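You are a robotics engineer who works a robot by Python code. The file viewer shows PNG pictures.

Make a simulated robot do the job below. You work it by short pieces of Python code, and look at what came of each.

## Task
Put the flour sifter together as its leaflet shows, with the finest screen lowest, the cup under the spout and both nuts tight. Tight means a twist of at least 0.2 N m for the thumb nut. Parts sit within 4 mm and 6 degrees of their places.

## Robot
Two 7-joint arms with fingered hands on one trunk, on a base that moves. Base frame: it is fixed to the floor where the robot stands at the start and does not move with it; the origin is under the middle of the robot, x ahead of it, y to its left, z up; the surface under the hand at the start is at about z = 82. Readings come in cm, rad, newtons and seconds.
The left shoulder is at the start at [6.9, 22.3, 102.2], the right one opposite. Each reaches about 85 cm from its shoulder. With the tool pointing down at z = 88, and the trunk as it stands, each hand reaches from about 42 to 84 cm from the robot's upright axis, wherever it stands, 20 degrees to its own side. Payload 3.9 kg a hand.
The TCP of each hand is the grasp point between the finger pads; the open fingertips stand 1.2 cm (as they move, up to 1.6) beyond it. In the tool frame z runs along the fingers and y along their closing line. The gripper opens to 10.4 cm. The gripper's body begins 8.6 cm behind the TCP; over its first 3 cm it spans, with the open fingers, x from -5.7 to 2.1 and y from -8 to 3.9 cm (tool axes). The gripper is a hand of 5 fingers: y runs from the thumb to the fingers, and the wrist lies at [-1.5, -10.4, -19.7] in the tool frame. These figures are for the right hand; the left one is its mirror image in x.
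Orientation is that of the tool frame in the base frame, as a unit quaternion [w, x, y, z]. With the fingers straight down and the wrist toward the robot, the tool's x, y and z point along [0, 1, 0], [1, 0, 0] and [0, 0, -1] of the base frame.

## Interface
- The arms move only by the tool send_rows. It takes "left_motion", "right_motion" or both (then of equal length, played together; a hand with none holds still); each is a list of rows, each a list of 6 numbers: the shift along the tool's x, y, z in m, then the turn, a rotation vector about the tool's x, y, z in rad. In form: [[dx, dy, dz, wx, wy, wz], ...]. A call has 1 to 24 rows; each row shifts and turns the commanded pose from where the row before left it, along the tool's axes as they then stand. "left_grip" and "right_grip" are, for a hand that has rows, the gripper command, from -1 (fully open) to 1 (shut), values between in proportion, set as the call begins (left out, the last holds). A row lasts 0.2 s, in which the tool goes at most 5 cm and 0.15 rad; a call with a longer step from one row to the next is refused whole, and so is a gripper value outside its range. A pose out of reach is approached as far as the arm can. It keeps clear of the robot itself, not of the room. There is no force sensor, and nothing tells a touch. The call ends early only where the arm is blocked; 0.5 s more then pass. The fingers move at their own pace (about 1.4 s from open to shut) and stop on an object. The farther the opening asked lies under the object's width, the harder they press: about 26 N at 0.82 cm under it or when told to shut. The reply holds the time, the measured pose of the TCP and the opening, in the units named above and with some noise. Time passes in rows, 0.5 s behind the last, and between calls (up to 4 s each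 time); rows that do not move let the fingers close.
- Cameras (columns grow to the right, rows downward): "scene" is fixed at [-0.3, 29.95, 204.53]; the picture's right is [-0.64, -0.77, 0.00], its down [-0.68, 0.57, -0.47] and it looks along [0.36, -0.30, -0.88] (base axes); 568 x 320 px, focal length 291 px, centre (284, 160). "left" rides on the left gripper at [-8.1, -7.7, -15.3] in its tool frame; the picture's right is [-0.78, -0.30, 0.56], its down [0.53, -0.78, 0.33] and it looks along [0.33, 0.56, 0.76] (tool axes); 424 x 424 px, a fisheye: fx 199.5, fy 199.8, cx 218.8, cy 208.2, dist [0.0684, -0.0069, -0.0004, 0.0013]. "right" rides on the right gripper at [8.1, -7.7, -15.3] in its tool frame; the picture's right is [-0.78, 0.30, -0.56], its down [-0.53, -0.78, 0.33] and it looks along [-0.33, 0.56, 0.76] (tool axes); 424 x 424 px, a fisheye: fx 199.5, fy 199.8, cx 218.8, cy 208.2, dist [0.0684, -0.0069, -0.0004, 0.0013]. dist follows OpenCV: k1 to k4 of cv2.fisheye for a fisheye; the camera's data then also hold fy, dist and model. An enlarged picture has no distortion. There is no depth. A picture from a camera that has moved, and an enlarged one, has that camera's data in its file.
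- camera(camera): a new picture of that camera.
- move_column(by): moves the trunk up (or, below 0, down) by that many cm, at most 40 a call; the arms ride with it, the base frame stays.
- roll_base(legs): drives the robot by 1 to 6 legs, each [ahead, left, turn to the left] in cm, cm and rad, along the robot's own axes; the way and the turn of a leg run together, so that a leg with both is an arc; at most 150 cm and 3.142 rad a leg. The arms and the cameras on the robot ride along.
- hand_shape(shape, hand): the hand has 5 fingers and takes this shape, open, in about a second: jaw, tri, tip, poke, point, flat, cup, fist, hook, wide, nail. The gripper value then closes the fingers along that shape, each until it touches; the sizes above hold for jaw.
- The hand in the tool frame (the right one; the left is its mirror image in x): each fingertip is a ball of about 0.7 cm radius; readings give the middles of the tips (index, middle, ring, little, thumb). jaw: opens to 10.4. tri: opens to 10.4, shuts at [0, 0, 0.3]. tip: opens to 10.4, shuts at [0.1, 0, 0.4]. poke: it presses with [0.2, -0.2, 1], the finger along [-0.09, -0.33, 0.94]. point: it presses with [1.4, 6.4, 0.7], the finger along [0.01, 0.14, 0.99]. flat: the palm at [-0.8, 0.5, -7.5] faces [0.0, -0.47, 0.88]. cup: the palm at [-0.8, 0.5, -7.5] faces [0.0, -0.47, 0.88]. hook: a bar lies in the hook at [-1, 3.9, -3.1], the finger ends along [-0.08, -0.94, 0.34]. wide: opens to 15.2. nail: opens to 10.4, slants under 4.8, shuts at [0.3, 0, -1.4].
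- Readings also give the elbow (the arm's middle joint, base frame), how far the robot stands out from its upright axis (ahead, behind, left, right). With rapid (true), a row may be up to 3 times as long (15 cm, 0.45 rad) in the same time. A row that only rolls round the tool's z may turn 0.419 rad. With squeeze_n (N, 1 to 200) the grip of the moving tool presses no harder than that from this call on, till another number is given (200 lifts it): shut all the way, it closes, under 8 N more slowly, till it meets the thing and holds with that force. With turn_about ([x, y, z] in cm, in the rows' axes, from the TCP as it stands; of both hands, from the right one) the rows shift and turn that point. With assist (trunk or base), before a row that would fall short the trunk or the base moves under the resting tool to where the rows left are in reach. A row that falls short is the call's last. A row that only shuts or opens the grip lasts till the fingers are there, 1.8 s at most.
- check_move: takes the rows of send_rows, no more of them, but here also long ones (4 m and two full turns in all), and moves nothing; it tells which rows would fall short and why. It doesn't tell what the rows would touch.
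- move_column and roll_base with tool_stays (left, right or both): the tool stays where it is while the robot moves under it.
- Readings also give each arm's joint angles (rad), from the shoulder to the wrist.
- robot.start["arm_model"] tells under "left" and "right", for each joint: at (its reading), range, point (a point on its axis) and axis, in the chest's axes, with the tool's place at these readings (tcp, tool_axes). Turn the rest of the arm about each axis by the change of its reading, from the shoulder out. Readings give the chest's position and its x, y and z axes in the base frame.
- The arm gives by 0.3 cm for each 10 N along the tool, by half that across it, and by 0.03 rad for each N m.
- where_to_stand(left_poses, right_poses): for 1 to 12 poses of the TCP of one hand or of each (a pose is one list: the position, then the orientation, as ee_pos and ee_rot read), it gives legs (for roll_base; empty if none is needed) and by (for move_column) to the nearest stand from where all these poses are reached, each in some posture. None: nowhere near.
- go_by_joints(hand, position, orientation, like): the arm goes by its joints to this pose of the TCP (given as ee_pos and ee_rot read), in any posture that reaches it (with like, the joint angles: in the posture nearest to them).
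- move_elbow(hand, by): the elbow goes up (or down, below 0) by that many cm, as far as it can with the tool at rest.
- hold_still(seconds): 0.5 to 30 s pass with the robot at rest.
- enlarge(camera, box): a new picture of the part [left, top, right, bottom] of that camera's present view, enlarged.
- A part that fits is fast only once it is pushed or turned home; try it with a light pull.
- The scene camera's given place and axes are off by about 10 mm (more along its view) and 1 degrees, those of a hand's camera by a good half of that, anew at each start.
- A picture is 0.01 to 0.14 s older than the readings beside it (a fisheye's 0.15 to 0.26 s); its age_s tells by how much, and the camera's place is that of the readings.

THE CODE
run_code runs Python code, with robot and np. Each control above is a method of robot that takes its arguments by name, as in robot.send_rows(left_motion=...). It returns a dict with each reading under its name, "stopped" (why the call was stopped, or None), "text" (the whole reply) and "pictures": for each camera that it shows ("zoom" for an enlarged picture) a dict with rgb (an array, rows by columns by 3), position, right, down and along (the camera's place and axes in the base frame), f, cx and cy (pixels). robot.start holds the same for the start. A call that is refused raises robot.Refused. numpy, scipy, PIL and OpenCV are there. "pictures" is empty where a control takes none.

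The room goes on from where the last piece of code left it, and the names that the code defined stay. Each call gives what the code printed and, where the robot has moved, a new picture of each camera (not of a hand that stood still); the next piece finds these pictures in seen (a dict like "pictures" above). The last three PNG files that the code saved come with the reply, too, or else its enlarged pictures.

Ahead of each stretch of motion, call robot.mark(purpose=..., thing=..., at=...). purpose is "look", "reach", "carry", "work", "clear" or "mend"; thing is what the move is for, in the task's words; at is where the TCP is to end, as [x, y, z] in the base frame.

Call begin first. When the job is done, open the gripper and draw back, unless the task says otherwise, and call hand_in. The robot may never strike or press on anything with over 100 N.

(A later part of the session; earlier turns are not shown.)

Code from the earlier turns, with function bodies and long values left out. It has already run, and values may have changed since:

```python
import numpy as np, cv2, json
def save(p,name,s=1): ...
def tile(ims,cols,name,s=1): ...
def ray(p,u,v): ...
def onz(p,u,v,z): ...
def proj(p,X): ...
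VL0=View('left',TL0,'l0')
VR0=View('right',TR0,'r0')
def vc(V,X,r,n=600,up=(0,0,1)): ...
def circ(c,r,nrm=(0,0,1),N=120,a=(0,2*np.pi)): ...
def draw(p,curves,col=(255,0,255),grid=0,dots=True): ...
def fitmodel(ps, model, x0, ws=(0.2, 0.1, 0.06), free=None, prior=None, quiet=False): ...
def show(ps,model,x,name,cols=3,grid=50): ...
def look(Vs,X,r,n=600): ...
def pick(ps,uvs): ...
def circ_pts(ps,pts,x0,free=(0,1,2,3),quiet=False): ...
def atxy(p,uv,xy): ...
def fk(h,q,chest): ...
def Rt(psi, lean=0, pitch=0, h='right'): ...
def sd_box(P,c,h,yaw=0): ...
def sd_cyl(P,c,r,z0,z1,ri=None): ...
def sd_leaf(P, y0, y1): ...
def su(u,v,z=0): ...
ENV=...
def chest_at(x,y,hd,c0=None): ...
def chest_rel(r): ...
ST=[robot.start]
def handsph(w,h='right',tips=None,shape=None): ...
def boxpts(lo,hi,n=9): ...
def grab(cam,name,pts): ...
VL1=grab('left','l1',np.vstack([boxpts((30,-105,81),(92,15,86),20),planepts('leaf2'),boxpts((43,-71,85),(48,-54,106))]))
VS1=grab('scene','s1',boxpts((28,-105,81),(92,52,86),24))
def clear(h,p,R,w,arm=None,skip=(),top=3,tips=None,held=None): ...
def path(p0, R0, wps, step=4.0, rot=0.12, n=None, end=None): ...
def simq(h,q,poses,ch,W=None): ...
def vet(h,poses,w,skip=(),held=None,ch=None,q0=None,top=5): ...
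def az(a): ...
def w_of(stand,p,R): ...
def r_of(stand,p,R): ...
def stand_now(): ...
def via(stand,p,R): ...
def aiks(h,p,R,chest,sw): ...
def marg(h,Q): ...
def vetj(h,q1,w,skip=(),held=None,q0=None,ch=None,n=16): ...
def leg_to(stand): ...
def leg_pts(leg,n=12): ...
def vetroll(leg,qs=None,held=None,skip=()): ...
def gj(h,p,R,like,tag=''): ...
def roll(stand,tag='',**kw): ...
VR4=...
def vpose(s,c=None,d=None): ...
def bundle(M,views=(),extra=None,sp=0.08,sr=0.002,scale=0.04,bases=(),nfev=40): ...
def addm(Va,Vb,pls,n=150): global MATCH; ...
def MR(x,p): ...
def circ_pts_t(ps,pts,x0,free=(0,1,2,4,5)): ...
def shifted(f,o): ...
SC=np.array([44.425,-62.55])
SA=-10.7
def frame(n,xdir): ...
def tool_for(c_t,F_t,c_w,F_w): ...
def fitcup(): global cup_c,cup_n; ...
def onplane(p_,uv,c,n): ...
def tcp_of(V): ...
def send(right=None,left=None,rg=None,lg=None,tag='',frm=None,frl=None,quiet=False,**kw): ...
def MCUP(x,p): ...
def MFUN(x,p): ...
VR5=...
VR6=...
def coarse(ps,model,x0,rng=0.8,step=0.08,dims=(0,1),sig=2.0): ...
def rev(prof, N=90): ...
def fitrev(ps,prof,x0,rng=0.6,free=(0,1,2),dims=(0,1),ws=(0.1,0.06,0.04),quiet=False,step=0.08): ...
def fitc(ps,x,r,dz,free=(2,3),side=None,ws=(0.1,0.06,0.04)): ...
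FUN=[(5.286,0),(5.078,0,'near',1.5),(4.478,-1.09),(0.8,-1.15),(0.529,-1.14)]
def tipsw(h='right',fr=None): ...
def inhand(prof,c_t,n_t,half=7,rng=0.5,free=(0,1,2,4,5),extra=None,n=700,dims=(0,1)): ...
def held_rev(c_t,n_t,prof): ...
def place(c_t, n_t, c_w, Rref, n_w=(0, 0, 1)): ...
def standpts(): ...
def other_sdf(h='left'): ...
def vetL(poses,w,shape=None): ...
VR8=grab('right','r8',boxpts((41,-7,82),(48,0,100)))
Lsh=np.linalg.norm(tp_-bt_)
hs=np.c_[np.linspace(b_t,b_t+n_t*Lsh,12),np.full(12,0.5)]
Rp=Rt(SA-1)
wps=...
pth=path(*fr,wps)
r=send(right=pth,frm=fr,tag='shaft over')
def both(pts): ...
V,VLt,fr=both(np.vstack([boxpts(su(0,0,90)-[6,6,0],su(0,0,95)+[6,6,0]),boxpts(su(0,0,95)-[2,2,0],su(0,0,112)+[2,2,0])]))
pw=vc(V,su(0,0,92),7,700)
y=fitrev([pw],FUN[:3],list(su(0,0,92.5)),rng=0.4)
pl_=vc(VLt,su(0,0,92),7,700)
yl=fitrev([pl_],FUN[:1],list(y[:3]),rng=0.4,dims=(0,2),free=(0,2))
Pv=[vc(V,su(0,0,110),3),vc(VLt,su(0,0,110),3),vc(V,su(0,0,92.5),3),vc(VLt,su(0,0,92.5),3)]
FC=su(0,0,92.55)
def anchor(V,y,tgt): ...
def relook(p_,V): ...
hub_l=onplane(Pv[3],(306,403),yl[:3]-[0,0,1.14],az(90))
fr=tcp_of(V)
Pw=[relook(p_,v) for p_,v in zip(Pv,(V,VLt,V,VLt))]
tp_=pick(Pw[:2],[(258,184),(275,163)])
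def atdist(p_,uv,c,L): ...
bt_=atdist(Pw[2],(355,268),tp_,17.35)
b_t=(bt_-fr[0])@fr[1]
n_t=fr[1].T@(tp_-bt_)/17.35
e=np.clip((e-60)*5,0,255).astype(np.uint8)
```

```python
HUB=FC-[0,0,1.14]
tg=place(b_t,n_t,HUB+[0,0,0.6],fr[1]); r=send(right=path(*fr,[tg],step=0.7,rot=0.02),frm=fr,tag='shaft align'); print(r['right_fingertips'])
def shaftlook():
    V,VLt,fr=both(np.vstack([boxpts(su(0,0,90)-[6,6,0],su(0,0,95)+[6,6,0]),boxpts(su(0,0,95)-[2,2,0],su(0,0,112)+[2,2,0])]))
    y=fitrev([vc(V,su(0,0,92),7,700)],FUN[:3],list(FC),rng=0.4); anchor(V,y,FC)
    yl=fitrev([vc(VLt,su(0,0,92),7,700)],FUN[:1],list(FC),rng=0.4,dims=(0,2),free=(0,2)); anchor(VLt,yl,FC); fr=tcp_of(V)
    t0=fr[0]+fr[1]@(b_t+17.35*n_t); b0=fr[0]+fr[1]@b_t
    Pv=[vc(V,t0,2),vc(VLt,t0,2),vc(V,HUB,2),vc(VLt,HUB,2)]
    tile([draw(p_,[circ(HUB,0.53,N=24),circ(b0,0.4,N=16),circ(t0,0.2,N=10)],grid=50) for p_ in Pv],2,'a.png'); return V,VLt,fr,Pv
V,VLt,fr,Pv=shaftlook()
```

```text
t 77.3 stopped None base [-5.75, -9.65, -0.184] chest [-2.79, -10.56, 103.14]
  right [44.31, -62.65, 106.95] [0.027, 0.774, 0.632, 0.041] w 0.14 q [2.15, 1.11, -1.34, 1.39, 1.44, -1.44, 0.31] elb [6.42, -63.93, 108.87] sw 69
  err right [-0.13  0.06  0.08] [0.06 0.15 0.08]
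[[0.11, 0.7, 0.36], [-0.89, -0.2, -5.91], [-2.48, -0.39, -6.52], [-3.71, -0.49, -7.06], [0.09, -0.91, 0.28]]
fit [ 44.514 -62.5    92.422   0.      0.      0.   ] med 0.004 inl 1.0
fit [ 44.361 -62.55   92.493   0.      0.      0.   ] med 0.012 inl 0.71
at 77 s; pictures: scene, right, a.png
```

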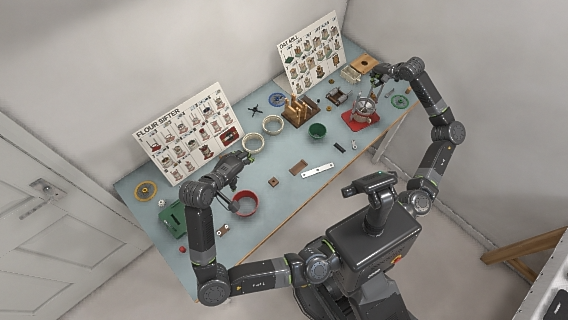

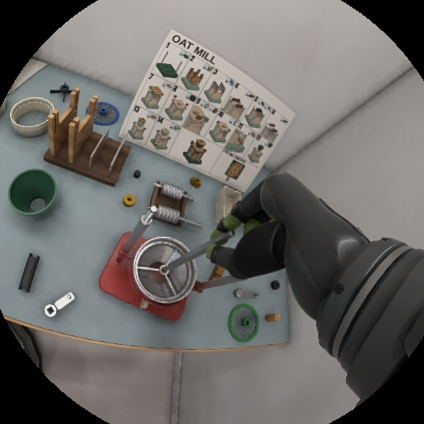

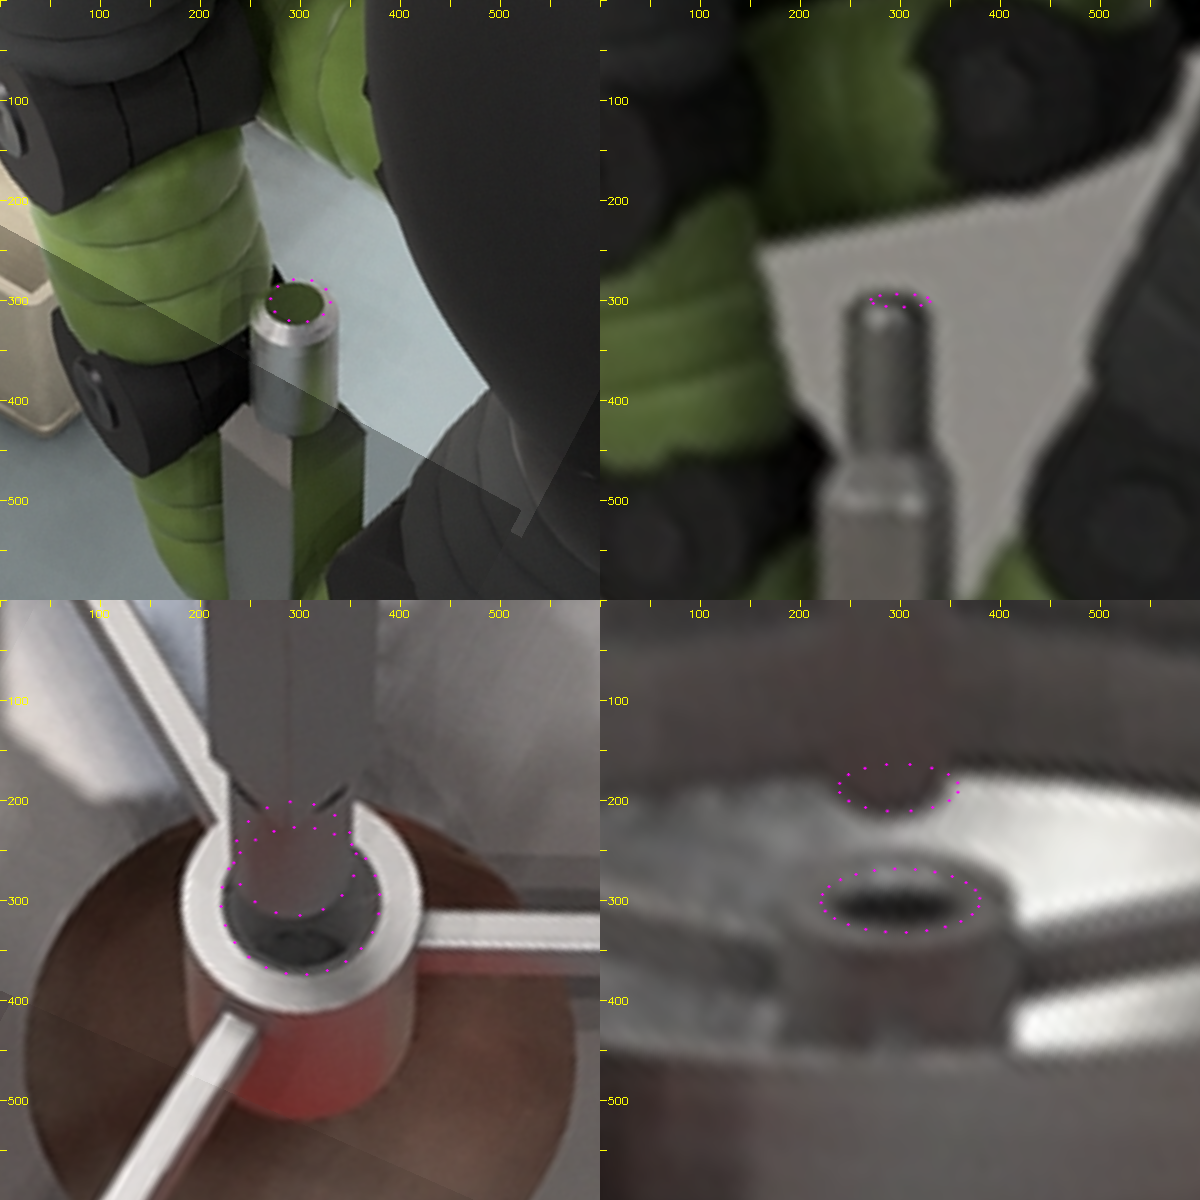

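```python
b0=fr[0]+fr[1]@b_t; print(b0-HUB)
d=HUB-b0; d[:2]+=0.025*Pv[2]['right'][:2]
p1=fr[0]+[d[0],d[1],-0.4]; p2=fr[0]+[d[0],d[1],d[2]-1.3]
r=send(right=path(*fr,[(p1,fr[1]),(p2,fr[1])],step=0.5),frm=fr,tag='shaft in'); print(r['right_fingertips'])
V,VLt,fr,Pv=shaftlook()
```

```text
[0.00195118 0.05205665 0.83932   ]
t 79.0 stopped None base [-5.75, -9.65, -0.184] chest [-2.82, -10.64, 103.36]
  right [44.27, -62.78, 104.7] [0.027, 0.774, 0.632, 0.041] w 0.14 q [2.12, 1.14, -1.38, 1.44, 1.44, -1.39, 0.33] elb [5.76, -63.98, 108.09] sw 72
  err right [-0.16 -0.01 -0.27] [-0.1   0.13 -0.08]
[[0.11, 0.7, 0.36], [-0.89, -0.2, -5.91], [-2.48, -0.39, -6.52], [-3.71, -0.49, -7.06], [0.09, -0.91, 0.28]]
fit [ 44.357 -62.622  92.453   0.      0.      0.   ] med 0.003 inl 1.0
fit [ 44.367 -62.55   92.503   0.      0.      0.   ] med 0.014 inl 0.65
at 79 s; pictures: scene, right, a.png
```

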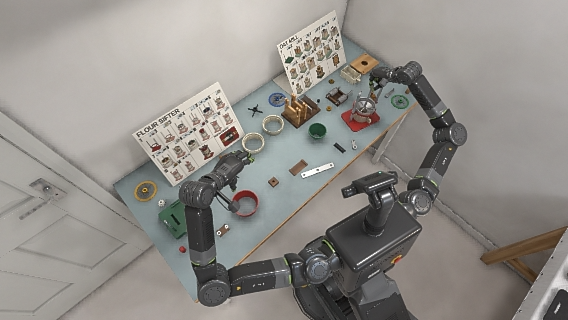

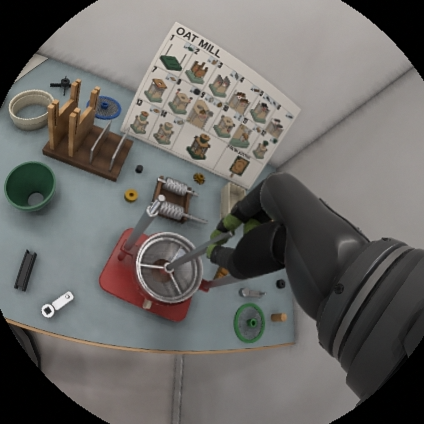

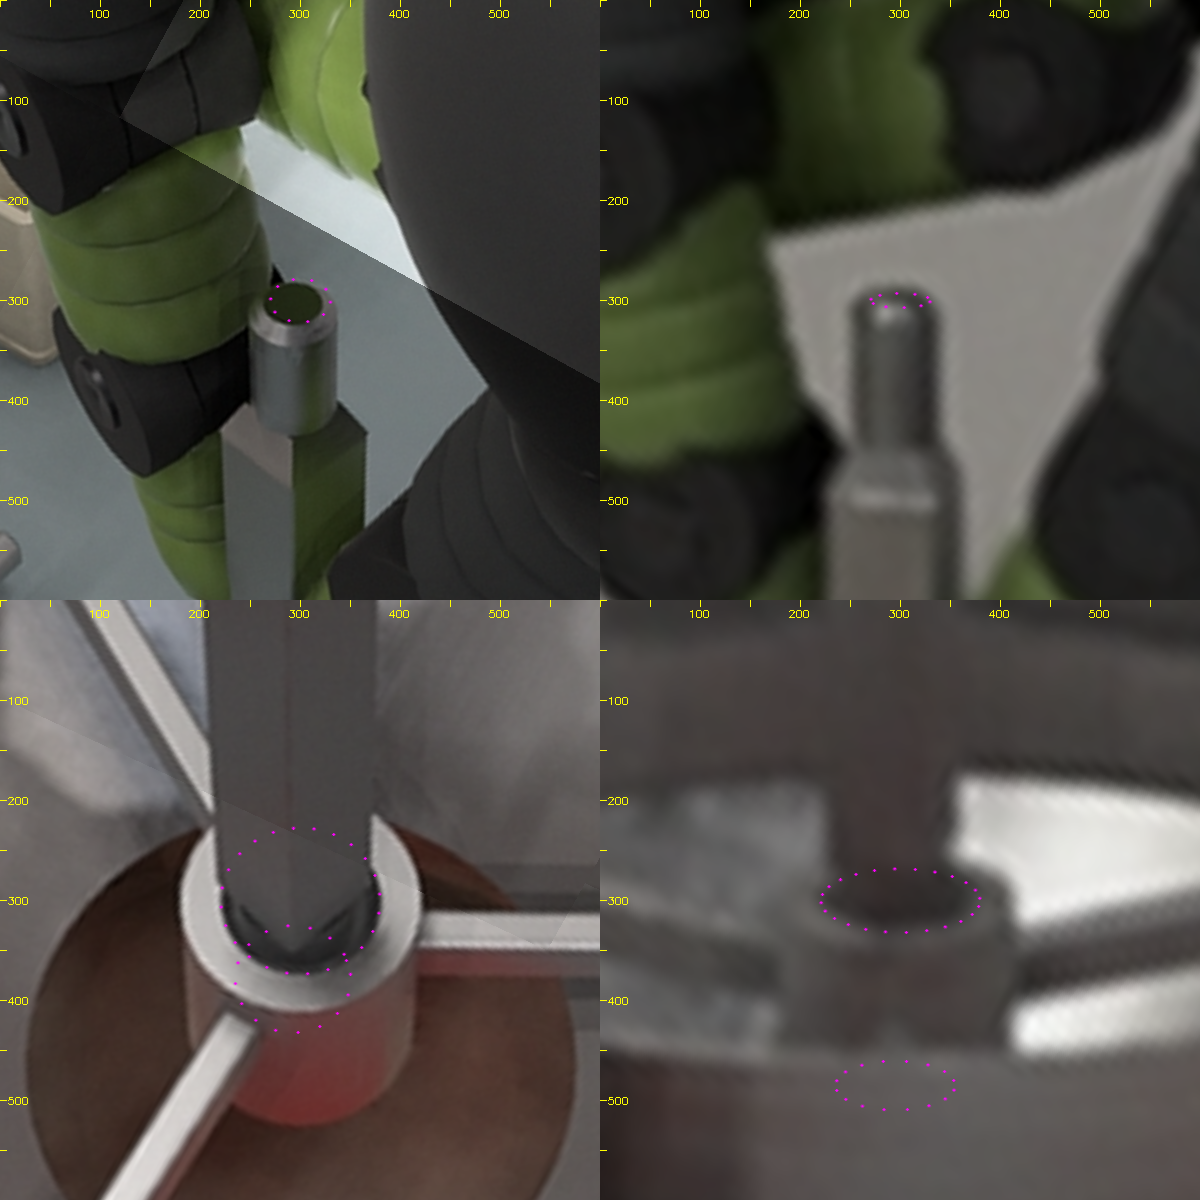

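```python
robot.mark(purpose='clear',thing='shaft',at=[44.4,-60,112])
dn=fr[0]+[0,0,-0.13]
r=send(right=[(dn,fr[1])]*4+path(dn,fr[1],[(dn+[0,0,4],fr[1]),(dn+[0,3,7.5],fr[1])],step=2.5),frm=fr,rg=0.1,tag='shaft release'); print(r['right_fingertips'])
V,VLt,fr=both(np.vstack([boxpts(su(0,0,90)-[6,6,0],su(0,0,95)+[6,6,0]),boxpts(su(0,0,95)-[2,8,0],su(0,0,108)+[2,8,0]),boxpts((76,-42,82),(88,-18,84))]))
VR9=V; VL9=VLt
y=fitrev([vc(V,su(0,0,92),7,700)],FUN[:3],list(FC),rng=0.4); anchor(V,y,FC)
yl=fitrev([vc(VLt,su(0,0,92),7,700)],FUN[:1],list(FC),rng=0.4,dims=(0,2),free=(0,2)); anchor(VLt,yl,FC)
Pv=[vc(V,su(0,0,106.5),2),vc(VLt,su(0,0,106.5),2),vc(V,HUB,2)]
BS=look([VS1,VL0,VL1,VR4,VR6,VR8],(81.7,-37,83),6)
show(Pv+BS,None,None,'a.png',3)
```

```text
t 81.5 stopped None base [-5.75, -9.65, -0.184] chest [-2.71, -10.55, 103.01]
  right [44.0, -59.45, 112.1] [0.027, 0.774, 0.631, 0.041] w 4.73 q [2.28, 1.02, -1.37, 1.35, 1.46, -1.54, 0.35] elb [8.25, -62.23, 111.7] sw 68
  err right [-0.49  0.24 -0.21] [-0.05  0.06  0.05]
[[0.03, 3.01, 0.45], [-0.92, -0.31, -4.75], [-2.55, -0.71, -5.72], [-3.64, -0.8, -6.27], [-0.03, -3.19, 0.3]]
fit [ 44.358 -62.608  92.449   0.      0.      0.   ] med 0.004 inl 1.0
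fit [ 44.332 -62.55   92.558   0.      0.      0.   ] med 0.017 inl 0.65
at 81 s; pictures: scene, right, a.png
```

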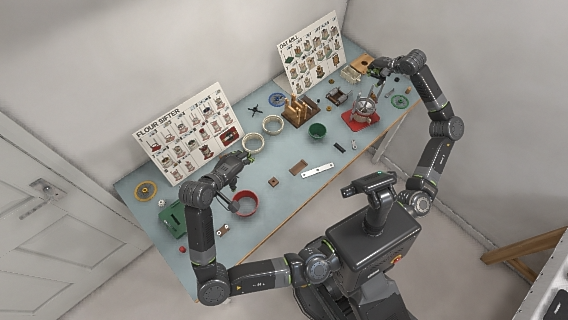

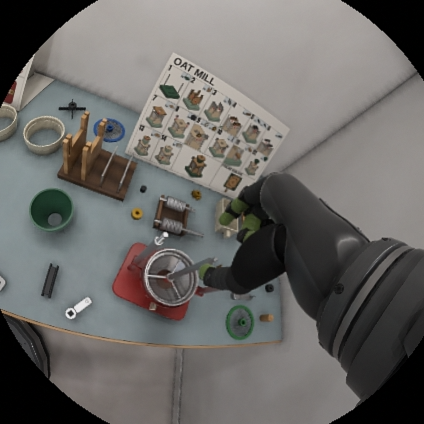

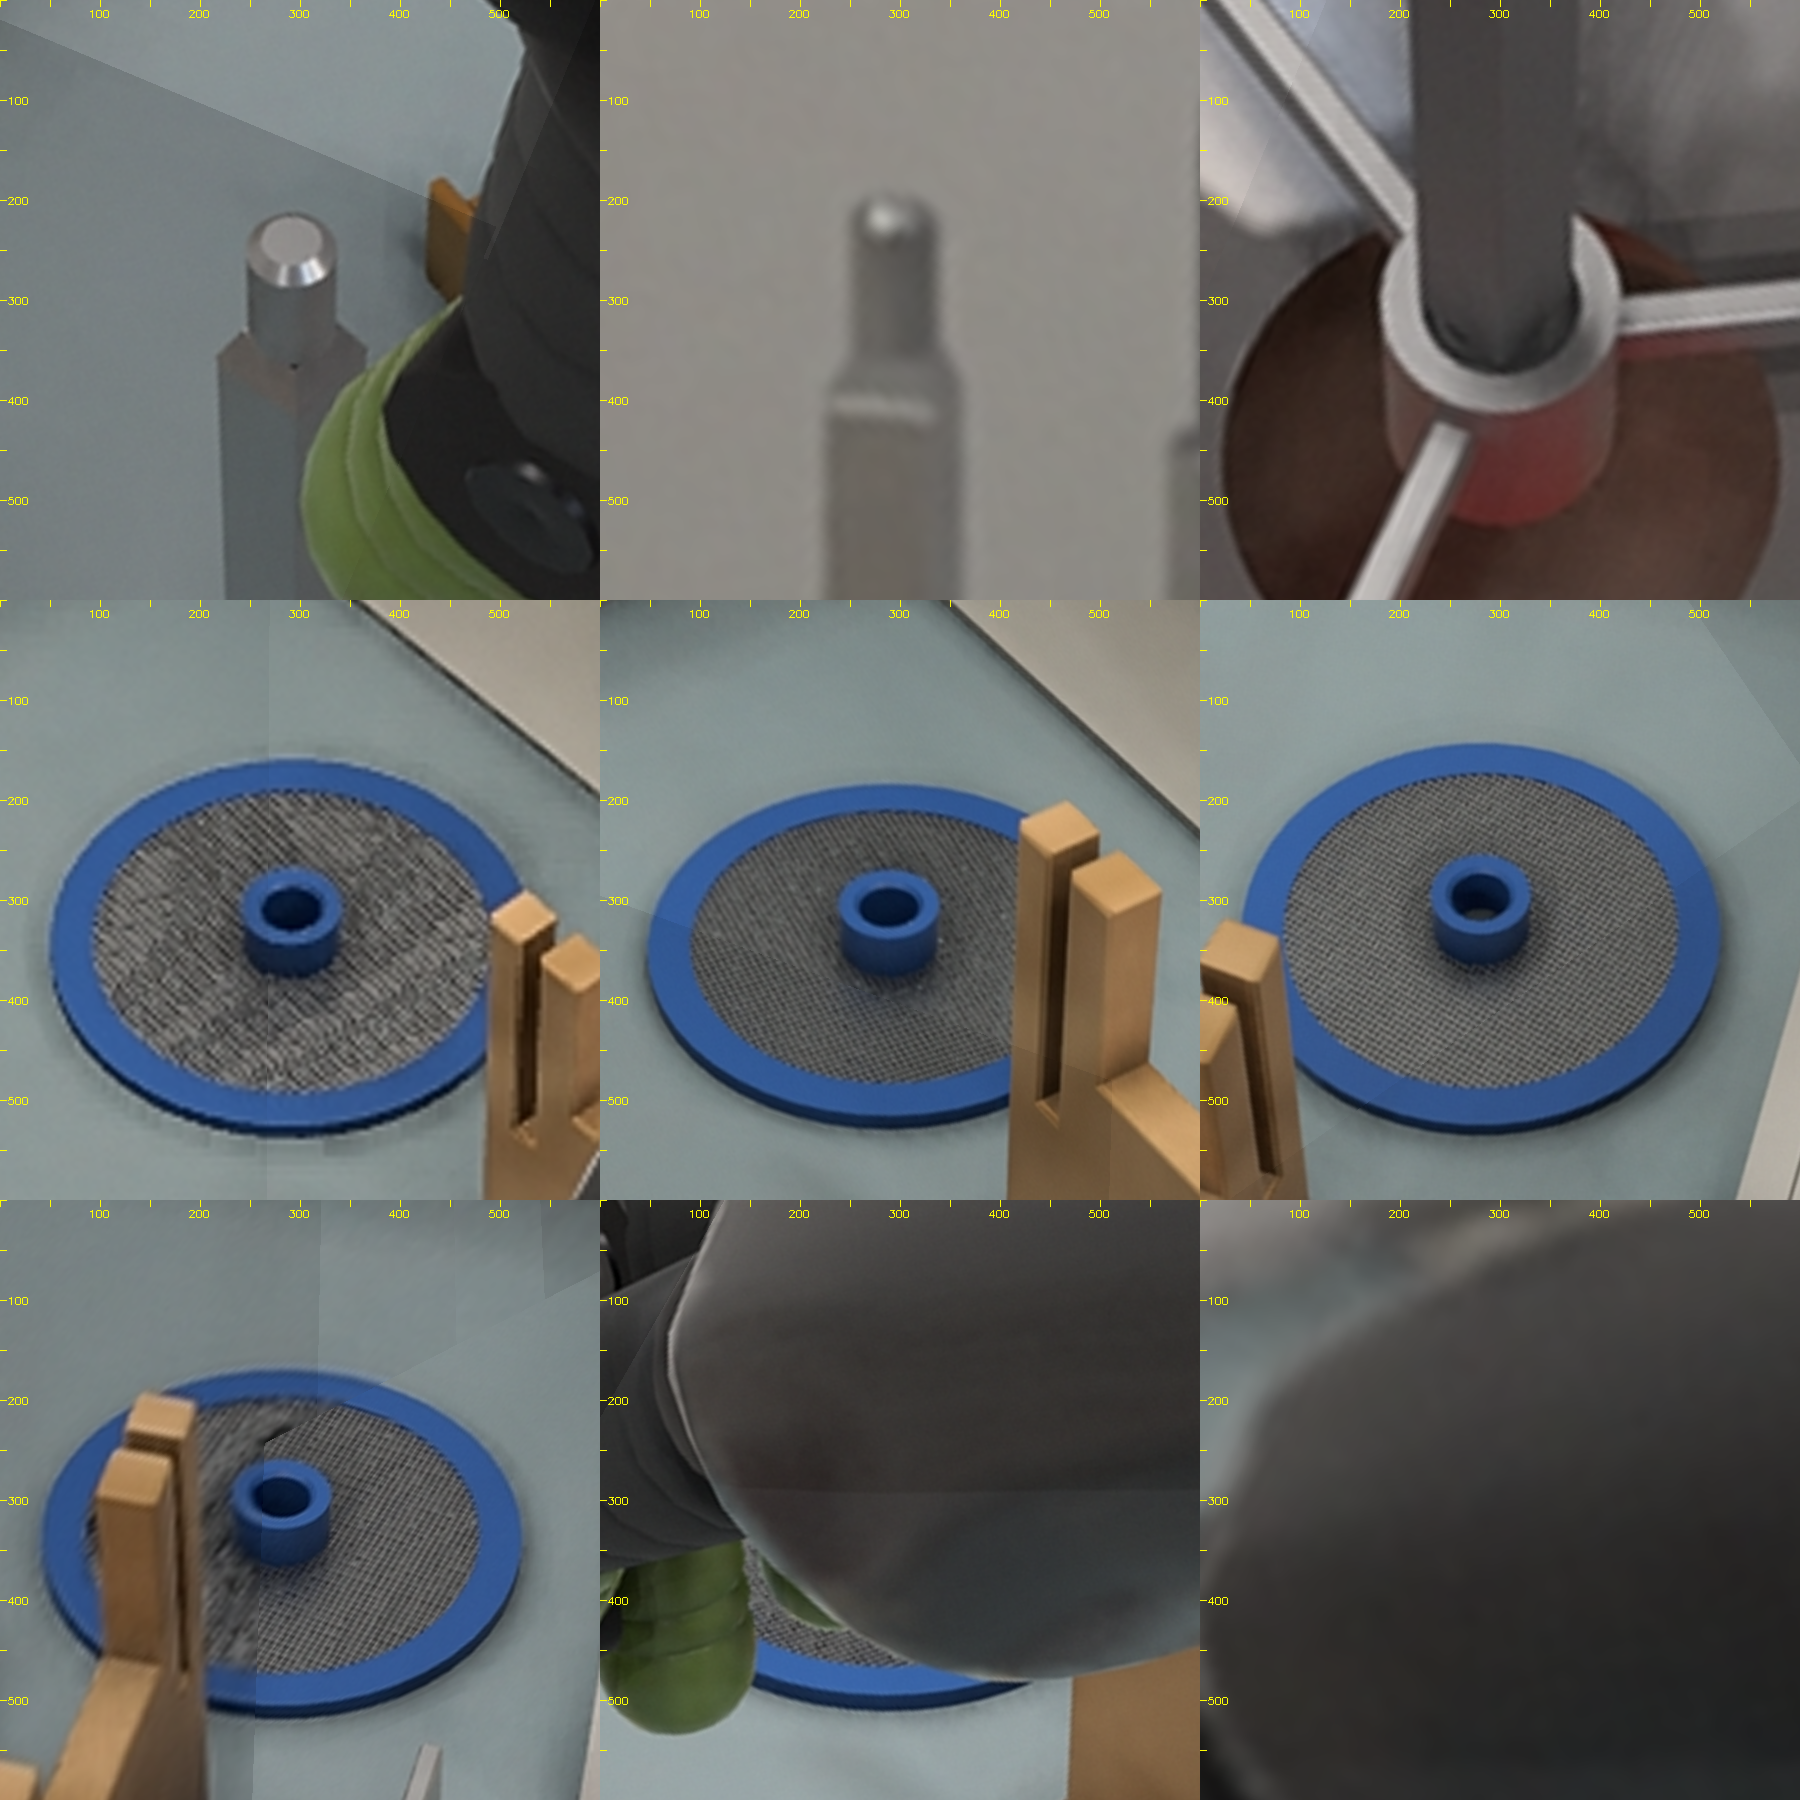

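```python
SHT=pick(Pv[:2],[(291,240),(294,201)])
B4=BS[:4]
xo=circ_pts(B4,[[(50,340),(290,159),(290,526)],[(48,345),(290,184),(290,516)],[(520,325),(280,143),(280,525)],[(42,335),(522,335),(280,506)]],(81.7,-37,82.2,4.8)); xo=fitmodel(B4,MR,xo,(0.05,0.04))
xh=circ_pts(B4,[[(242,308),(342,308),(292,268),(292,347)],[(238,305),(338,305),(288,270),(288,340)],[(230,296),(331,296),(280,254),(280,336)],[(232,296),(331,296),(281,259),(281,333)]],(81.7,-37,83.3,1))
circ_pts(B4,[[(93,340),(290,189),(290,492)],[(90,345),(290,210),(290,484)],[(479,325),(280,172),(280,489)],[(480,335),(280,474)]],xo,free=[3])
circ_pts(B4,[[(290,536)],[(290,528)],[(280,535)],[(280,519)]],xo,free=[2]); circ_pts(B4,[[(292,378)],[(288,376)],[(280,364)],[(281,367)]],xh,free=[2]); circ_pts(B4,[[(262,310),(322,310)],[(259,305),(318,305)],[(251,296),(310,296)],[]],xh,free=[3])
print('wood'); pick(B4[:2],[(524,313),(459,227)]); pick(B4[2:],[(40,345),(160,210)])
SP=look([VS1,VL0,VR0,VR5,VR6,VR9],(82.9,-22.7,83.5),5); show(SP,None,None,'a.png')
print(onz(VS1.tiles()[0],0,0,82)*0+0)
```

```text
[ 44.46 -62.51 107.19] [0.01 0.01]
circ [ 81.56 -36.66  82.17   4.84] rms 0.01
fit [ 81.542 -36.638  82.203   4.834] med 0.006 inl 0.91
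circ [ 81.54 -36.65  83.16   1.02] rms 0.028
circ [ 81.54 -36.64  82.2    4.  ] rms 0.021
circ [ 81.54 -36.64  81.85   4.83] rms 0.021
circ [ 81.54 -36.65  82.18   1.02] rms 0.013
circ [ 81.54 -36.65  83.16   0.59] rms 0.011
wood
[ 71.32 -33.74  94.28] [0.03 0.03]
[ 71.26 -38.05  94.7 ] [0.01 0.01]
[0. 0. 0.]
at 81 s; pictures: a.png
```

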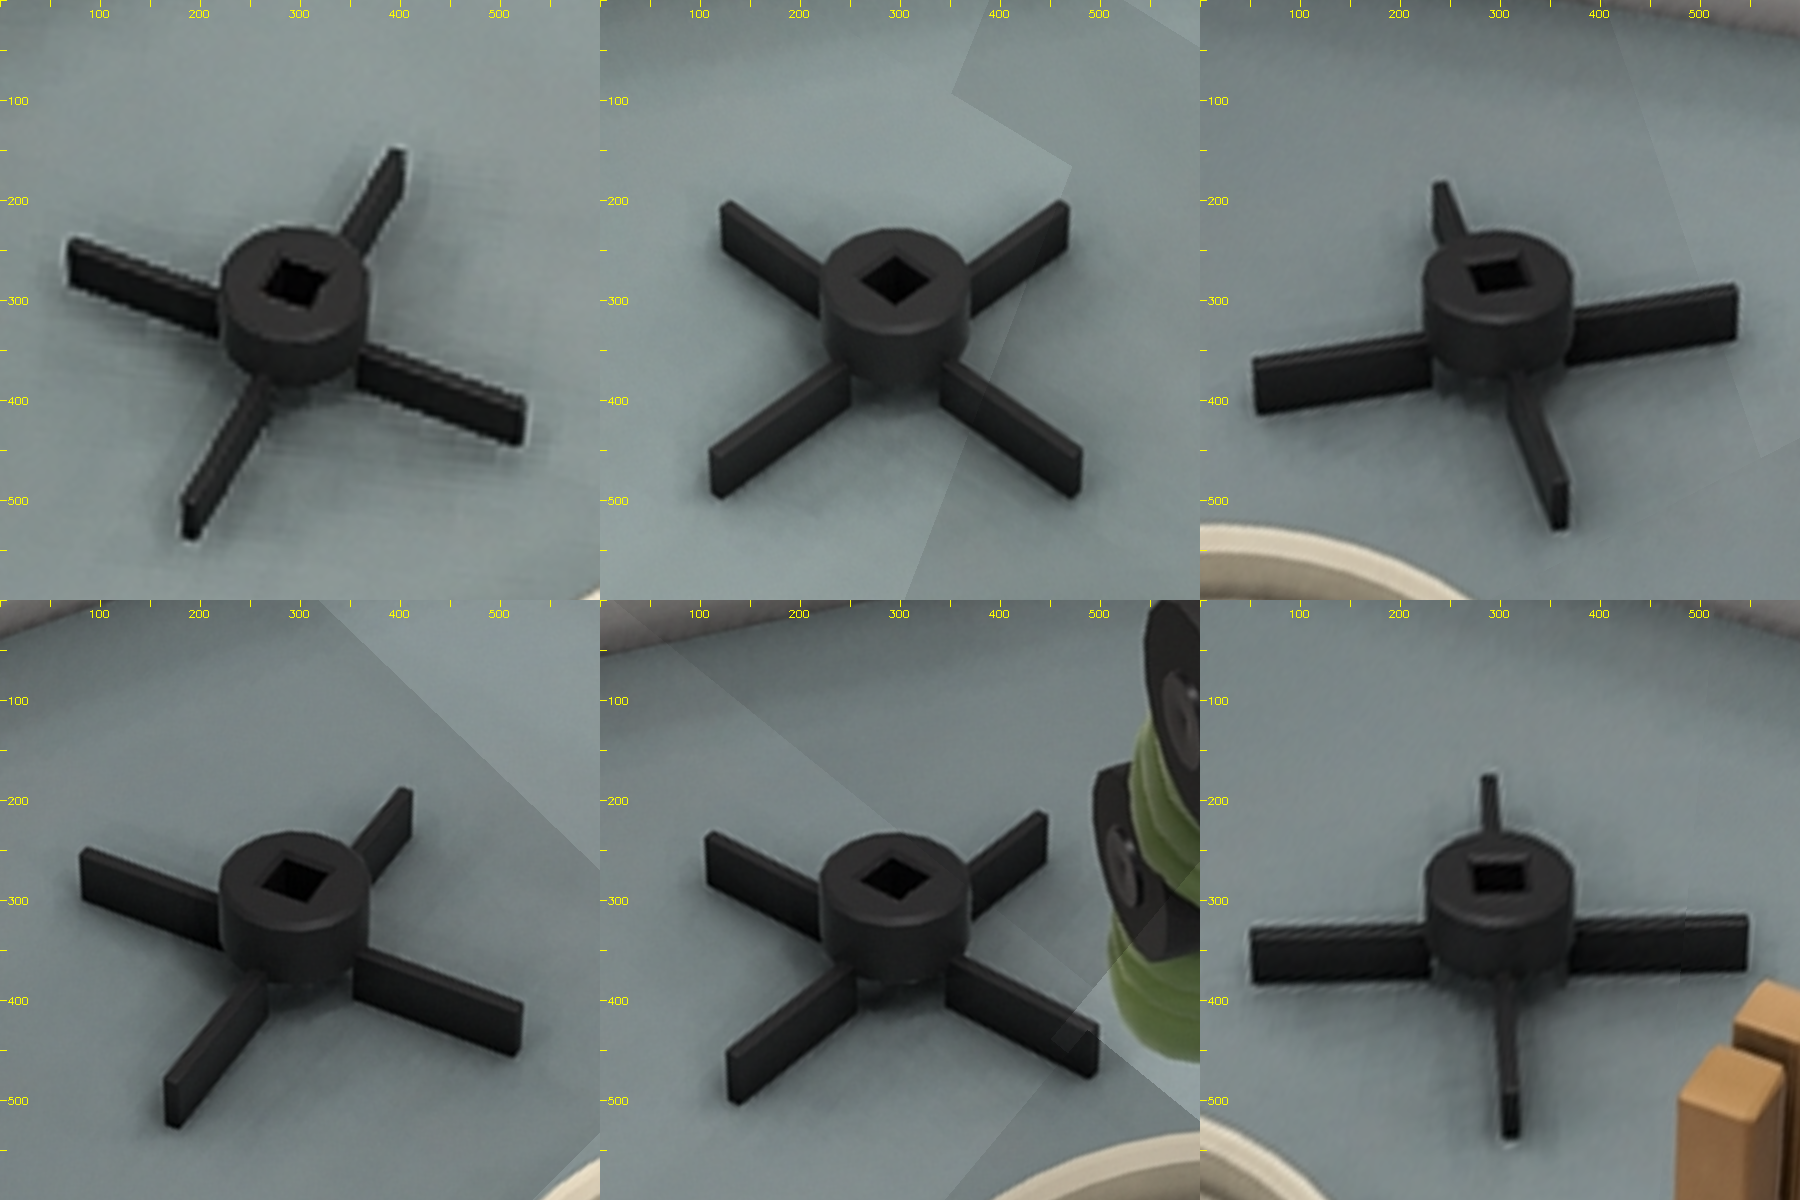

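```python
c=pick(SP,[(295,283),(296,277),(298,273),(295,278),(295,278),(299,275)])
e1=pick(SP,[(524,402),(479,450),None,(520,404),(497,426),(311,490)]); e2=pick(SP,[(188,498),(113,451),(358,484),(171,478),(131,450),None][:2]+[None]*4)
e1=pick(SP[:2]+SP[3:5],[(524,402),(479,450),(520,404),(497,426)]); 
for p_,l in zip(SP,[[(72,241),(398,151),(524,402),(188,498)],[(125,204),(465,203),(479,450),(113,451)],[(54,361),(240,183),(536,287),(358,484)],[(83,251),(405,189),(520,404),(171,478)],[(110,234),(443,214),(497,426),(131,450)],[(52,332),(288,175),(546,318),(311,490)]]):
    E=np.array([onz(p_,u,v,e1[2]) for u,v in l]); m=E.mean(0); print(np.round(m,2),np.round(np.linalg.norm(E-m,axis=1),2),np.round(np.degrees(np.arctan2(*(E-m).T[[1,0]]))%90,1))
print('blade bottom',atxy(SP[3],(516,456),e1),'hub bottom',circ_pts(SP,[[(295,387)],[(296,386)],[],[(295,385)],[(295,383)],[]],(c[0],c[1],83,1.25),free=[2],quiet=True))
spA=c.copy()
SCR=[(4.83,0),(4.0,0),(1.02,0.97),(0.59,0.9)]; scB=np.r_[xo[:3],0,0,0]
ENV['wood']=lambda P:sd_box(P,(66.4,-36.1,88.3),(5.4,2.9,6.5),2.4); ENV['shaft']=lambda P:sd_cyl(P,SC,0.52,91,107.2)
ENV['spA']=lambda P:sd_cyl(P,spA[:2],4.2,82,84); ENV['leaf2']=lambda P:sd_leaf(P+[1.2,0,0],-87,-43.6); ENV['leaf1']=lambda P:sd_leaf(P+[1.2,0,0],-8.7,35)
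print('leaflet left edge',[np.round(onz(BS[2],u,v,82.3),1) for u,v in [(538,598),(598,388)]],[np.round(onz(BS[0],u,v,82.1),1) for u,v in [(362,0),(598,192)]])
for psi in (-40,-60,-75,-90,-105,-120,-135):
    R=Rt(psi,27,2); p=np.array([81.54,-36.65,83.2]); print(psi,clear('right',p,R,4,skip=('table',),top=4))
for psi in (-60,-66,-72,-78):
  for ln in (24,28,32):
    R=Rt(psi,ln,2); w=9
    out=sorted(sum([clear('right',su(0,0,z),R,2.2,skip=('sring','cup','plate'),top=4) for z in (92.8,95,97,99,101)],[])); seen_={}
    for d,k,n_ in out: seen_.setdefault(k,(d,n_))
    print(psi,ln,seen_)
```

```text
[ 82.96 -22.64  83.97] [0.03 0.02 0.03 0.   0.03 0.01]
[ 79.47 -24.92  82.92] [0.01 0.01 0.02 0.01 0.02]
[ 80.69 -19.12  82.98] [0.01 0.01]
[ 79.47 -24.92  82.93] [0.01 0.   0.01 0.01]
[ 82.94 -22.64  82.93] [4.14 4.1  4.16 4.13] [32.9 32.6 33.4 32.4]
[ 82.94 -22.63  82.93] [4.14 4.15 4.16 4.16] [33.3 32.5 33.4 32.3]
[ 82.92 -22.64  82.93] [4.14 4.14 4.18 4.22] [32.1 32.7 33.2 32.2]
[ 82.94 -22.62  82.93] [4.14 4.11 4.15 4.12] [33.4 32.8 33.5 32.8]
[ 82.93 -22.63  82.93] [4.13 4.09 4.15 4.11] [33.1 32.3 33.4 32. ]
[ 82.92 -22.67  82.93] [4.14 4.14 4.15 4.14] [32.8 33.1 33.  33. ]
blade bottom [ 79.48 -24.9   81.75] hub bottom [ 82.96188797 -22.63731062  82.70447206   1.25      ]
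leaflet left edge [array([ 77.9, -43.9,  82.3]), array([ 82.9, -43. ,  82.3])] [array([ 87.9, -43.7,  82.1]), array([ 80.7, -44. ,  82.1])]
-40 [(-3.6, 'wood', 'neck'), (-1.2, 'leaf2', 'little'), (1.8, 'metal', 'palm'), (3.2, 'rack', 'little')]
-60 [(-3.5, 'wood', 'neck'), (0.4, 'leaf2', 'little'), (1.8, 'metal', 'palm'), (2.3, 'rack', 'little')]
-75 [(-2.4, 'wood', 'neck'), (1.6, 'metal', 'little'), (1.7, 'leaf2', 'index'), (1.7, 'rack', 'little')]
-90 [(-0.8, 'wood', 'palm'), (1.0, 'rack', 'little'), (1.9, 'leaf2', 'index'), (2.8, 'metal', 'little')]
-105 [(0.1, 'wood', 'palm'), (0.7, 'rack', 'little'), (2.4, 'leaf2', 'index'), (4.4, 'metal', 'little')]
-120 [(0.6, 'wood', 'little'), (0.7, 'rack', 'little'), (3.1, 'leaf2', 'index'), (4.8, 'spA', 'thumb')]
-135 [(1.0, 'rack', 'little'), (1.6, 'wood', 'little'), (3.8, 'leaf2', 'index'), (4.4, 'wallB', 'cam')]
-60 24 {'shaft': (0.6, 'middle'), 'funnel': (0.8, 'little'), 'postR': (0.9, 'ring'), 'postL': (3.6, 'cam')}
-60 28 {'funnel': (0.5, 'little'), 'shaft': (0.6, 'index'), 'postR': (0.9, 'ring'), 'postL': (4.3, 'thumb')}
-60 32 {'funnel': (0.1, 'little'), 'shaft': (0.6, 'index'), 'postR': (0.8, 'ring'), 'postL': (4.2, 'thumb')}
-66 24 {'shaft': (0.6, 'middle'), 'funnel': (0.8, 'little'), 'postR': (1.3, 'ring'), 'postL': (3.1, 'cam')}
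-66 28 {'funnel': (0.5, 'little'), 'shaft': (0.6, 'index'), 'postR': (1.3, 'ring'), 'postL': (3.8, 'cam')}
-66 32 {'funnel': (0.1, 'little'), 'shaft': (0.6, 'index'), 'postR': (1.4, 'ring'), 'postL': (4.1, 'thumb')}
-72 24 {'shaft': (0.6, 'middle'), 'funnel': (0.8, 'little'), 'postR': (1.8, 'ring'), 'postL': (2.7, 'cam')}
-72 28 {'funnel': (0.5, 'little'), 'shaft': (0.6, 'index'), 'postR': (1.6, 'index'), 'postL': (3.3, 'cam')}
-72 32 {'funnel': (0.1, 'little'), 'shaft': (0.6, 'index'), 'postR': (1.5, 'index'), 'postL': (3.9, 'thumb')}
-78 24 {'shaft': (0.6, 'middle'), 'funnel': (0.8, 'little'), 'postR': (1.7, 'index'), 'postL': (2.4, 'cam')}
-78 28 {'funnel': (0.5, 'little'), 'shaft': (0.6, 'index'), 'postR': (1.6, 'index'), 'postL': (2.8, 'cam')}
-78 32 {'funnel': (0.1, 'little'), 'shaft': (0.6, 'index'), 'postR': (1.5, 'index'), 'postL': (3.4, 'cam')}
at 81 s; pictures: none, as the robot has not moved
```

```python
for ln in (18,21):
  for psi in (-60,-75,-90,-105,-120,-135):
    R=Rt(psi,ln,2); p=np.array([81.54,-36.65,83.2]); print(ln,psi,clear('right',p,R,3.5,skip=('table',),top=3))
for ln in (16,18,21):
    R=Rt(-70,ln,2); S,N=handsph(2.2); d={}
    for z in np.arange(92.8,106,0.5):
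        dd=ENV['shaft'](S[:,:3]@R.T+su(0,0,z))-S[:,3]
        for n_,v in zip(N,dd): d[n_]=min(d.get(n_,9),round(float(v),2))
    print(ln,{k:v for k,v in d.items() if v<3},clear('right',su(0,0,92.8),R,2.2,skip=('sring','cup','plate','shaft'),top=3))
def chestgap(s): return min(28.4-0.042*c[1]-c[0] for c in [w_of(s,(15,cy,0),np.eye(3))[0] for cy in (-17,17)])
for psi in (-100,-115,-130):
    R=Rt(psi,20,2); res=[]
    for S in [(x_,y_,hd) for x_ in (2,6,10,13) for y_ in (-25,-15,-5,5,15,25) for hd in (-30,-15,0,15,30)]:
        if chestgap(S)<1.0: continue
        b=(-9,)
        for sw in (60,75,90,105,120):
            for q in aiks('right',p,R,chest_at(*S),sw):
                m=marg('right',q)
                if q[1]<1.57 and m>b[0]:
                    c=clear('right',p,R,3.5,fk('right',q,chest_at(*S))[2],skip=('table',),top=8); c=[t for t in c if t[2] in('upper','fore','elbow')]
                    b=(round(m,2),S,sw,np.round(q,2).tolist(),c[:1])
        res.append(b)
    print(psi); [print('  ',o) for o in sorted(res,key=lambda t:-t[0])[:4]]
```

```text
18 -60 [(-1.6, 'wood', 'neck'), (0.6, 'leaf2', 'little'), (3.0, 'rack', 'little')]
18 -75 [(-0.7, 'wood', 'palm'), (1.9, 'leaf2', 'little'), (2.4, 'rack', 'little')]
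18 -90 [(0.7, 'wood', 'palm'), (2.0, 'rack', 'little'), (2.1, 'leaf2', 'index')]
18 -105 [(1.1, 'wood', 'little'), (1.7, 'rack', 'little'), (2.4, 'leaf2', 'index')]
18 -120 [(1.4, 'wood', 'little'), (1.7, 'rack', 'little'), (2.9, 'leaf2', 'index')]
18 -135 [(1.9, 'rack', 'little'), (2.2, 'wood', 'little'), (2.5, 'wallB', 'cam')]
21 -60 [(-2.2, 'wood', 'neck'), (0.5, 'leaf2', 'little'), (2.8, 'rack', 'little')]
21 -75 [(-1.3, 'wood', 'palm'), (1.8, 'leaf2', 'little'), (2.2, 'rack', 'little')]
21 -90 [(0.2, 'wood', 'palm'), (1.7, 'rack', 'little'), (2.1, 'leaf2', 'index')]
21 -105 [(0.8, 'wood', 'little'), (1.4, 'rack', 'little'), (2.4, 'leaf2', 'index')]
21 -120 [(1.1, 'wood', 'little'), (1.4, 'rack', 'little'), (3.1, 'leaf2', 'index')]
21 -135 [(1.6, 'rack', 'little'), (1.9, 'wood', 'little'), (3.1, 'wallB', 'cam')]
16 {'index': 0.61, 'middle': 0.27, 'ring': 1.86, 'thumb': 0.67, 'palm': 0.11} [(1.4, 'funnel', 'index'), (1.6, 'postR', 'ring'), (2.1, 'postL', 'cam')]
18 {'index': 0.61, 'middle': 0.36, 'ring': 1.93, 'thumb': 0.67, 'palm': 0.44} [(1.4, 'funnel', 'little'), (1.6, 'postR', 'ring'), (2.2, 'postL', 'cam')]
21 {'index': 0.61, 'middle': 0.48, 'ring': 2.03, 'thumb': 0.67, 'palm': 0.94} [(1.1, 'funnel', 'little'), (1.6, 'postR', 'ring'), (2.5, 'postL', 'cam')]
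-100
   (np.float64(0.65), (6, 15, 15), 105, [1.88, 0.9, -1.9, 0.68, 1.05, -1.35, 2.02], [(10.9, 'gfun', 'elbow')])
   (np.float64(0.58), (2, 15, 30), 75, [1.52, 1.18, -1.09, 0.61, 0.59, -1.41, 1.83], [(9.5, 'gfun', 'elbow')])
   (np.float64(0.55), (10, 15, 0), 90, [1.75, 0.56, -1.56, 0.58, 0.82, -1.42, 1.96], [(9.1, 'gfun', 'elbow')])
   (np.float64(0.53), (2, 5, 30), 105, [2.01, 1.17, -2.03, 0.92, 1.04, -1.48, 2.2], [(9.6, 'gfun', 'elbow')])
-115
   (np.float64(0.41), (2, 5, 30), 105, [1.87, 1.0, -1.91, 0.6, 1.07, -1.6, 2.27], [(9.7, 'gfun', 'elbow')])
   (np.float64(0.4), (6, 5, 15), 120, [1.92, 0.63, -2.17, 0.58, 1.33, -1.56, 2.34], [])
   (np.float64(0.33), (6, -5, 15), 120, [1.93, 0.5, -2.15, 0.65, 1.37, -1.67, 2.49], [])
   (np.float64(0.33), (6, 5, 30), 105, [2.03, 1.18, -2.05, 0.98, 1.08, -1.68, 2.44], [(9.6, 'gfun', 'elbow')])
-130
   (np.float64(0.28), (6, 5, 30), 120, [2.02, 0.98, -2.28, 0.66, 1.38, -1.7, 2.53], [])
   (np.float64(0.2), (6, -5, 30), 120, [2.03, 0.87, -2.26, 0.78, 1.45, -1.8, 2.72], [])
   (np.float64(0.12), (6, -15, 30), 120, [1.97, 0.68, -2.2, 0.73, 1.51, -1.89, 2.83], [])
   (np.float64(0.04), (6, -25, 30), 120, [1.86, 0.4, -2.12, 0.41, 1.53, -1.96, 2.8], [(8.4, 'gfun', 'elbow')])
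at 81 s; pictures: none, as the robot has not moved
```

```python
def cycle(q0,stand0,segs,show_=False,w=3,skips=None,helds=None):
    # segs: ('move',[waypoints in world for the present stand]) or ('roll',stand); returns min margin
    q=np.array(q0,float); S=stand0; m=9; c0=chest_rel(ST[0]); info=[]
    for k,(kind,a) in enumerate(segs):
        if kind=='roll': S=a; continue
        ch=chest_at(*S,c0=c0); p,R=fk('right',q,ch)[:2]
        if kind=='for': a=[w_of(S,*r_of(a[0],*x_)) if i>=a[2] else x_ for i,x_ in enumerate(a[1])]
        ps=path(p,R,a)
        if show_: q=vet('right',ps,w,q0=q,ch=ch,skip=(skips or {}).get(k,()),held=(helds or {}).get(k)); continue
        Q=simq('right',q,ps,ch)
        if abs(np.diff(np.vstack([q,Q]),axis=0)).max()>0.4: return -9,None
        mm=min(marg('right',Q),Q[:,3].min()-0.3); m=min(m,mm); info.append(round(mm,2)); q=Q[-1]
    return m,info
LN=19; Rg=Rt(-106,LN,2); gB=np.array([81.54,-36.65,83.2]); Rpl=Rt(-70,LN,2)
hovB=(gB+[-4,3,28],Rt(-95,LN,2)); hiA=(su(0,4,112),Rpl)
res=[]
for SP_ in [(6,15,15),(8,10,10),(6,8,20),(3,10,25),(10,5,12)]:
  for SA_ in [(-8,0,0),(-8,-8,-10),(-4,0,-15),(-10,-8,0),(-2,-6,-22),(-10,0,10)]:
    segs=[('for',(SP_,[hovB],0)),('roll',SP_),('move',[(gB+[1,2,12],Rg),(gB,Rg)]),('for',(SA_,[(gB+[1,2,12],Rg),(gB+[-2,3,22],Rg),hiA],2)),('roll',SA_),('move',[(su(0,0,110),Rpl),(su(0,0,92.8),Rpl)])]
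    m,info=cycle(ST[0]['right_joint angles'],stand_now(),segs); res.append((round(m,2),SP_,SA_,info,round(chestgap(SP_),1)))
for o in sorted(res,key=lambda t:-t[0])[:10]: print(o)
```

```text
(np.float64(0.11), (3, 10, 25), (-8, 0, 0), [np.float64(0.11), np.float64(0.14), np.float64(0.13), np.float64(0.28)], np.float64(4.6))
(np.float64(0.11), (3, 10, 25), (-8, -8, -10), [np.float64(0.11), np.float64(0.14), np.float64(0.11), np.float64(0.25)], np.float64(4.6))
(np.float64(0.11), (3, 10, 25), (-4, 0, -15), [np.float64(0.11), np.float64(0.14), np.float64(0.15), np.float64(0.36)], np.float64(4.6))
(np.float64(0.11), (3, 10, 25), (-10, 0, 10), [np.float64(0.11), np.float64(0.14), np.float64(0.12), np.float64(0.21)], np.float64(4.6))
(np.float64(0.1), (8, 10, 10), (-8, 0, 0), [np.float64(0.1), np.float64(0.12), np.float64(0.11), np.float64(0.29)], np.float64(2.8))
(np.float64(0.1), (8, 10, 10), (-8, -8, -10), [np.float64(0.1), np.float64(0.12), np.float64(0.11), np.float64(0.26)], np.float64(2.8))
(np.float64(0.1), (8, 10, 10), (-4, 0, -15), [np.float64(0.1), np.float64(0.12), np.float64(0.12), np.float64(0.37)], np.float64(2.8))
(np.float64(0.1), (8, 10, 10), (-2, -6, -22), [np.float64(0.1), np.float64(0.12), np.float64(0.11), np.float64(0.31)], np.float64(2.8))
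(np.float64(0.09), (8, 10, 10), (-10, -8, 0), [np.float64(0.1), np.float64(0.12), np.float64(0.09), np.float64(0.19)], np.float64(2.8))
(np.float64(0.09), (8, 10, 10), (-10, 0, 10), [np.float64(0.1), np.float64(0.12), np.float64(0.09), np.float64(0.22)], np.float64(2.8))
at 81 s; pictures: none, as the robot has not moved
```

```python
hovB=(gB+[-10,5,27.5],Rt(-92,LN,2)); res=[]
def segsB(SP_,SA_): return [('for',(SP_,[hovB],0)),('roll',SP_),('move',[(gB+[-1,3,16],Rg),(gB+[0.3,0.8,6],Rg),(gB,Rg)]),('for',(SA_,[(gB+[0.3,0.8,6],Rg),(gB+[-1,3,16],Rg),hiA],2)),('roll',SA_),('move',[(su(0,0,110),Rpl),(su(0,0,92.8),Rpl)])]
for SP_ in [(8,15,15),(9,10,10),(7,8,20),(5,12,25),(10,12,12),(8,12,20)]:
  for SA_ in [(-8,0,0),(-8,-8,-10),(-4,0,-15),(-2,-6,-22),(-2,2,-25),(0,6,-20)]:
    m,info=cycle(ST[0]['right_joint angles'],stand_now(),segsB(SP_,SA_)); res.append((round(m,2),SP_,SA_,[float(i) for i in info],round(chestgap(SP_),1)))
res=sorted(res,key=lambda t:-t[0])
for o in res[:8]: print(o)
SP_,SA_=res[0][1:3]
Rr_=Rg; hscr=held_rev(Rg.T@np.array([0,0,-1.0]),Rg.T@np.array([0,0,1.]),[(4.7,-0.15),(2.5,-0.15)])
cycle(ST[0]['right_joint angles'],stand_now(),segsB(SP_,SA_),True,3,{2:('table',),3:('table',),5:('sring','cup')},{3:hscr,5:hscr})
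```

```text
(np.float64(-0.05), (8, 15, 15), (-8, 0, 0), [-0.05, -0.02, 0.19, 0.28], np.float64(1.4))
(np.float64(-0.05), (8, 15, 15), (-8, -8, -10), [-0.05, -0.02, 0.17, 0.25], np.float64(1.4))
(np.float64(-0.05), (8, 15, 15), (-4, 0, -15), [-0.05, -0.02, 0.2, 0.36], np.float64(1.4))
(np.float64(-0.05), (8, 15, 15), (-2, -6, -22), [-0.05, -0.02, 0.18, 0.31], np.float64(1.4))
(np.float64(-0.05), (8, 15, 15), (-2, 2, -25), [-0.05, -0.02, 0.21, 0.46], np.float64(1.4))
(np.float64(-0.05), (8, 15, 15), (0, 6, -20), [-0.05, -0.02, 0.21, 0.45], np.float64(1.4))
(np.float64(-0.1), (9, 10, 10), (-8, 0, 0), [-0.1, -0.07, 0.14, 0.29], np.float64(1.8))
(np.float64(-0.1), (9, 10, 10), (-8, -8, -10), [-0.1, -0.07, 0.13, 0.26], np.float64(1.8))
  rows 18 margin -0.05 (row 17 j6) dq 0.10 q [2.35, 1.12, -1.53, 1.26, 0.78, -2.06, 1.69] sw 70 elb [5.0, -64.0, 111.0] [(4.1, 'shaft', 'index', 2), (4.9, 'postR', 'index', 6), (6.2, 'postL', 'index', 0), (17.9, 'funnel', 'thumb', 5), (19.3, 'sring', 'thumb', 6)]
  rows 10 margin -0.02 (row 0 j6) dq 0.14 q [1.75, 0.96, -1.58, 0.78, 0.84, -1.53, 2.08] sw 92 elb [47.0, -24.0, 102.0] [(1.0, 'wood', 'little', 9), (1.6, 'rack', 'little', 9), (2.6, 'leaf2', 'index', 9), (4.6, 'metal', 'little', 9), (5.4, 'spA', 'thumb', 9)]
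  rows 14 margin 0.19 (row 6 j6) dq 0.10 q [2.35, 1.18, -1.44, 1.28, 1.0, -1.75, 1.2] sw 64 elb [40.0, -30.0, 110.0] [(1.1, 'wood', 'little', 0), (2.3, 'leaf2', 'held', 0), (2.8, 'rack', 'little', 0), (4.8, 'metal', 'little', 0), (5.0, 'spA', 'held', 0)]
  rows 8 margin 0.28 (row 0 j6) dq 0.08 q [2.04, 1.48, -1.6, 1.54, 1.01, -1.33, 1.41] sw 81 elb [4.0, -55.0, 104.0] [(-0.5, 'funnel', 'held', 7), (0.4, 'shaft', 'middle', 4), (1.6, 'postR', 'ring', 4), (1.7, 'postL', 'held', 3), (8.2, 'plate', 'held', 7)]
at 81 s; pictures: none, as the robot has not moved
```

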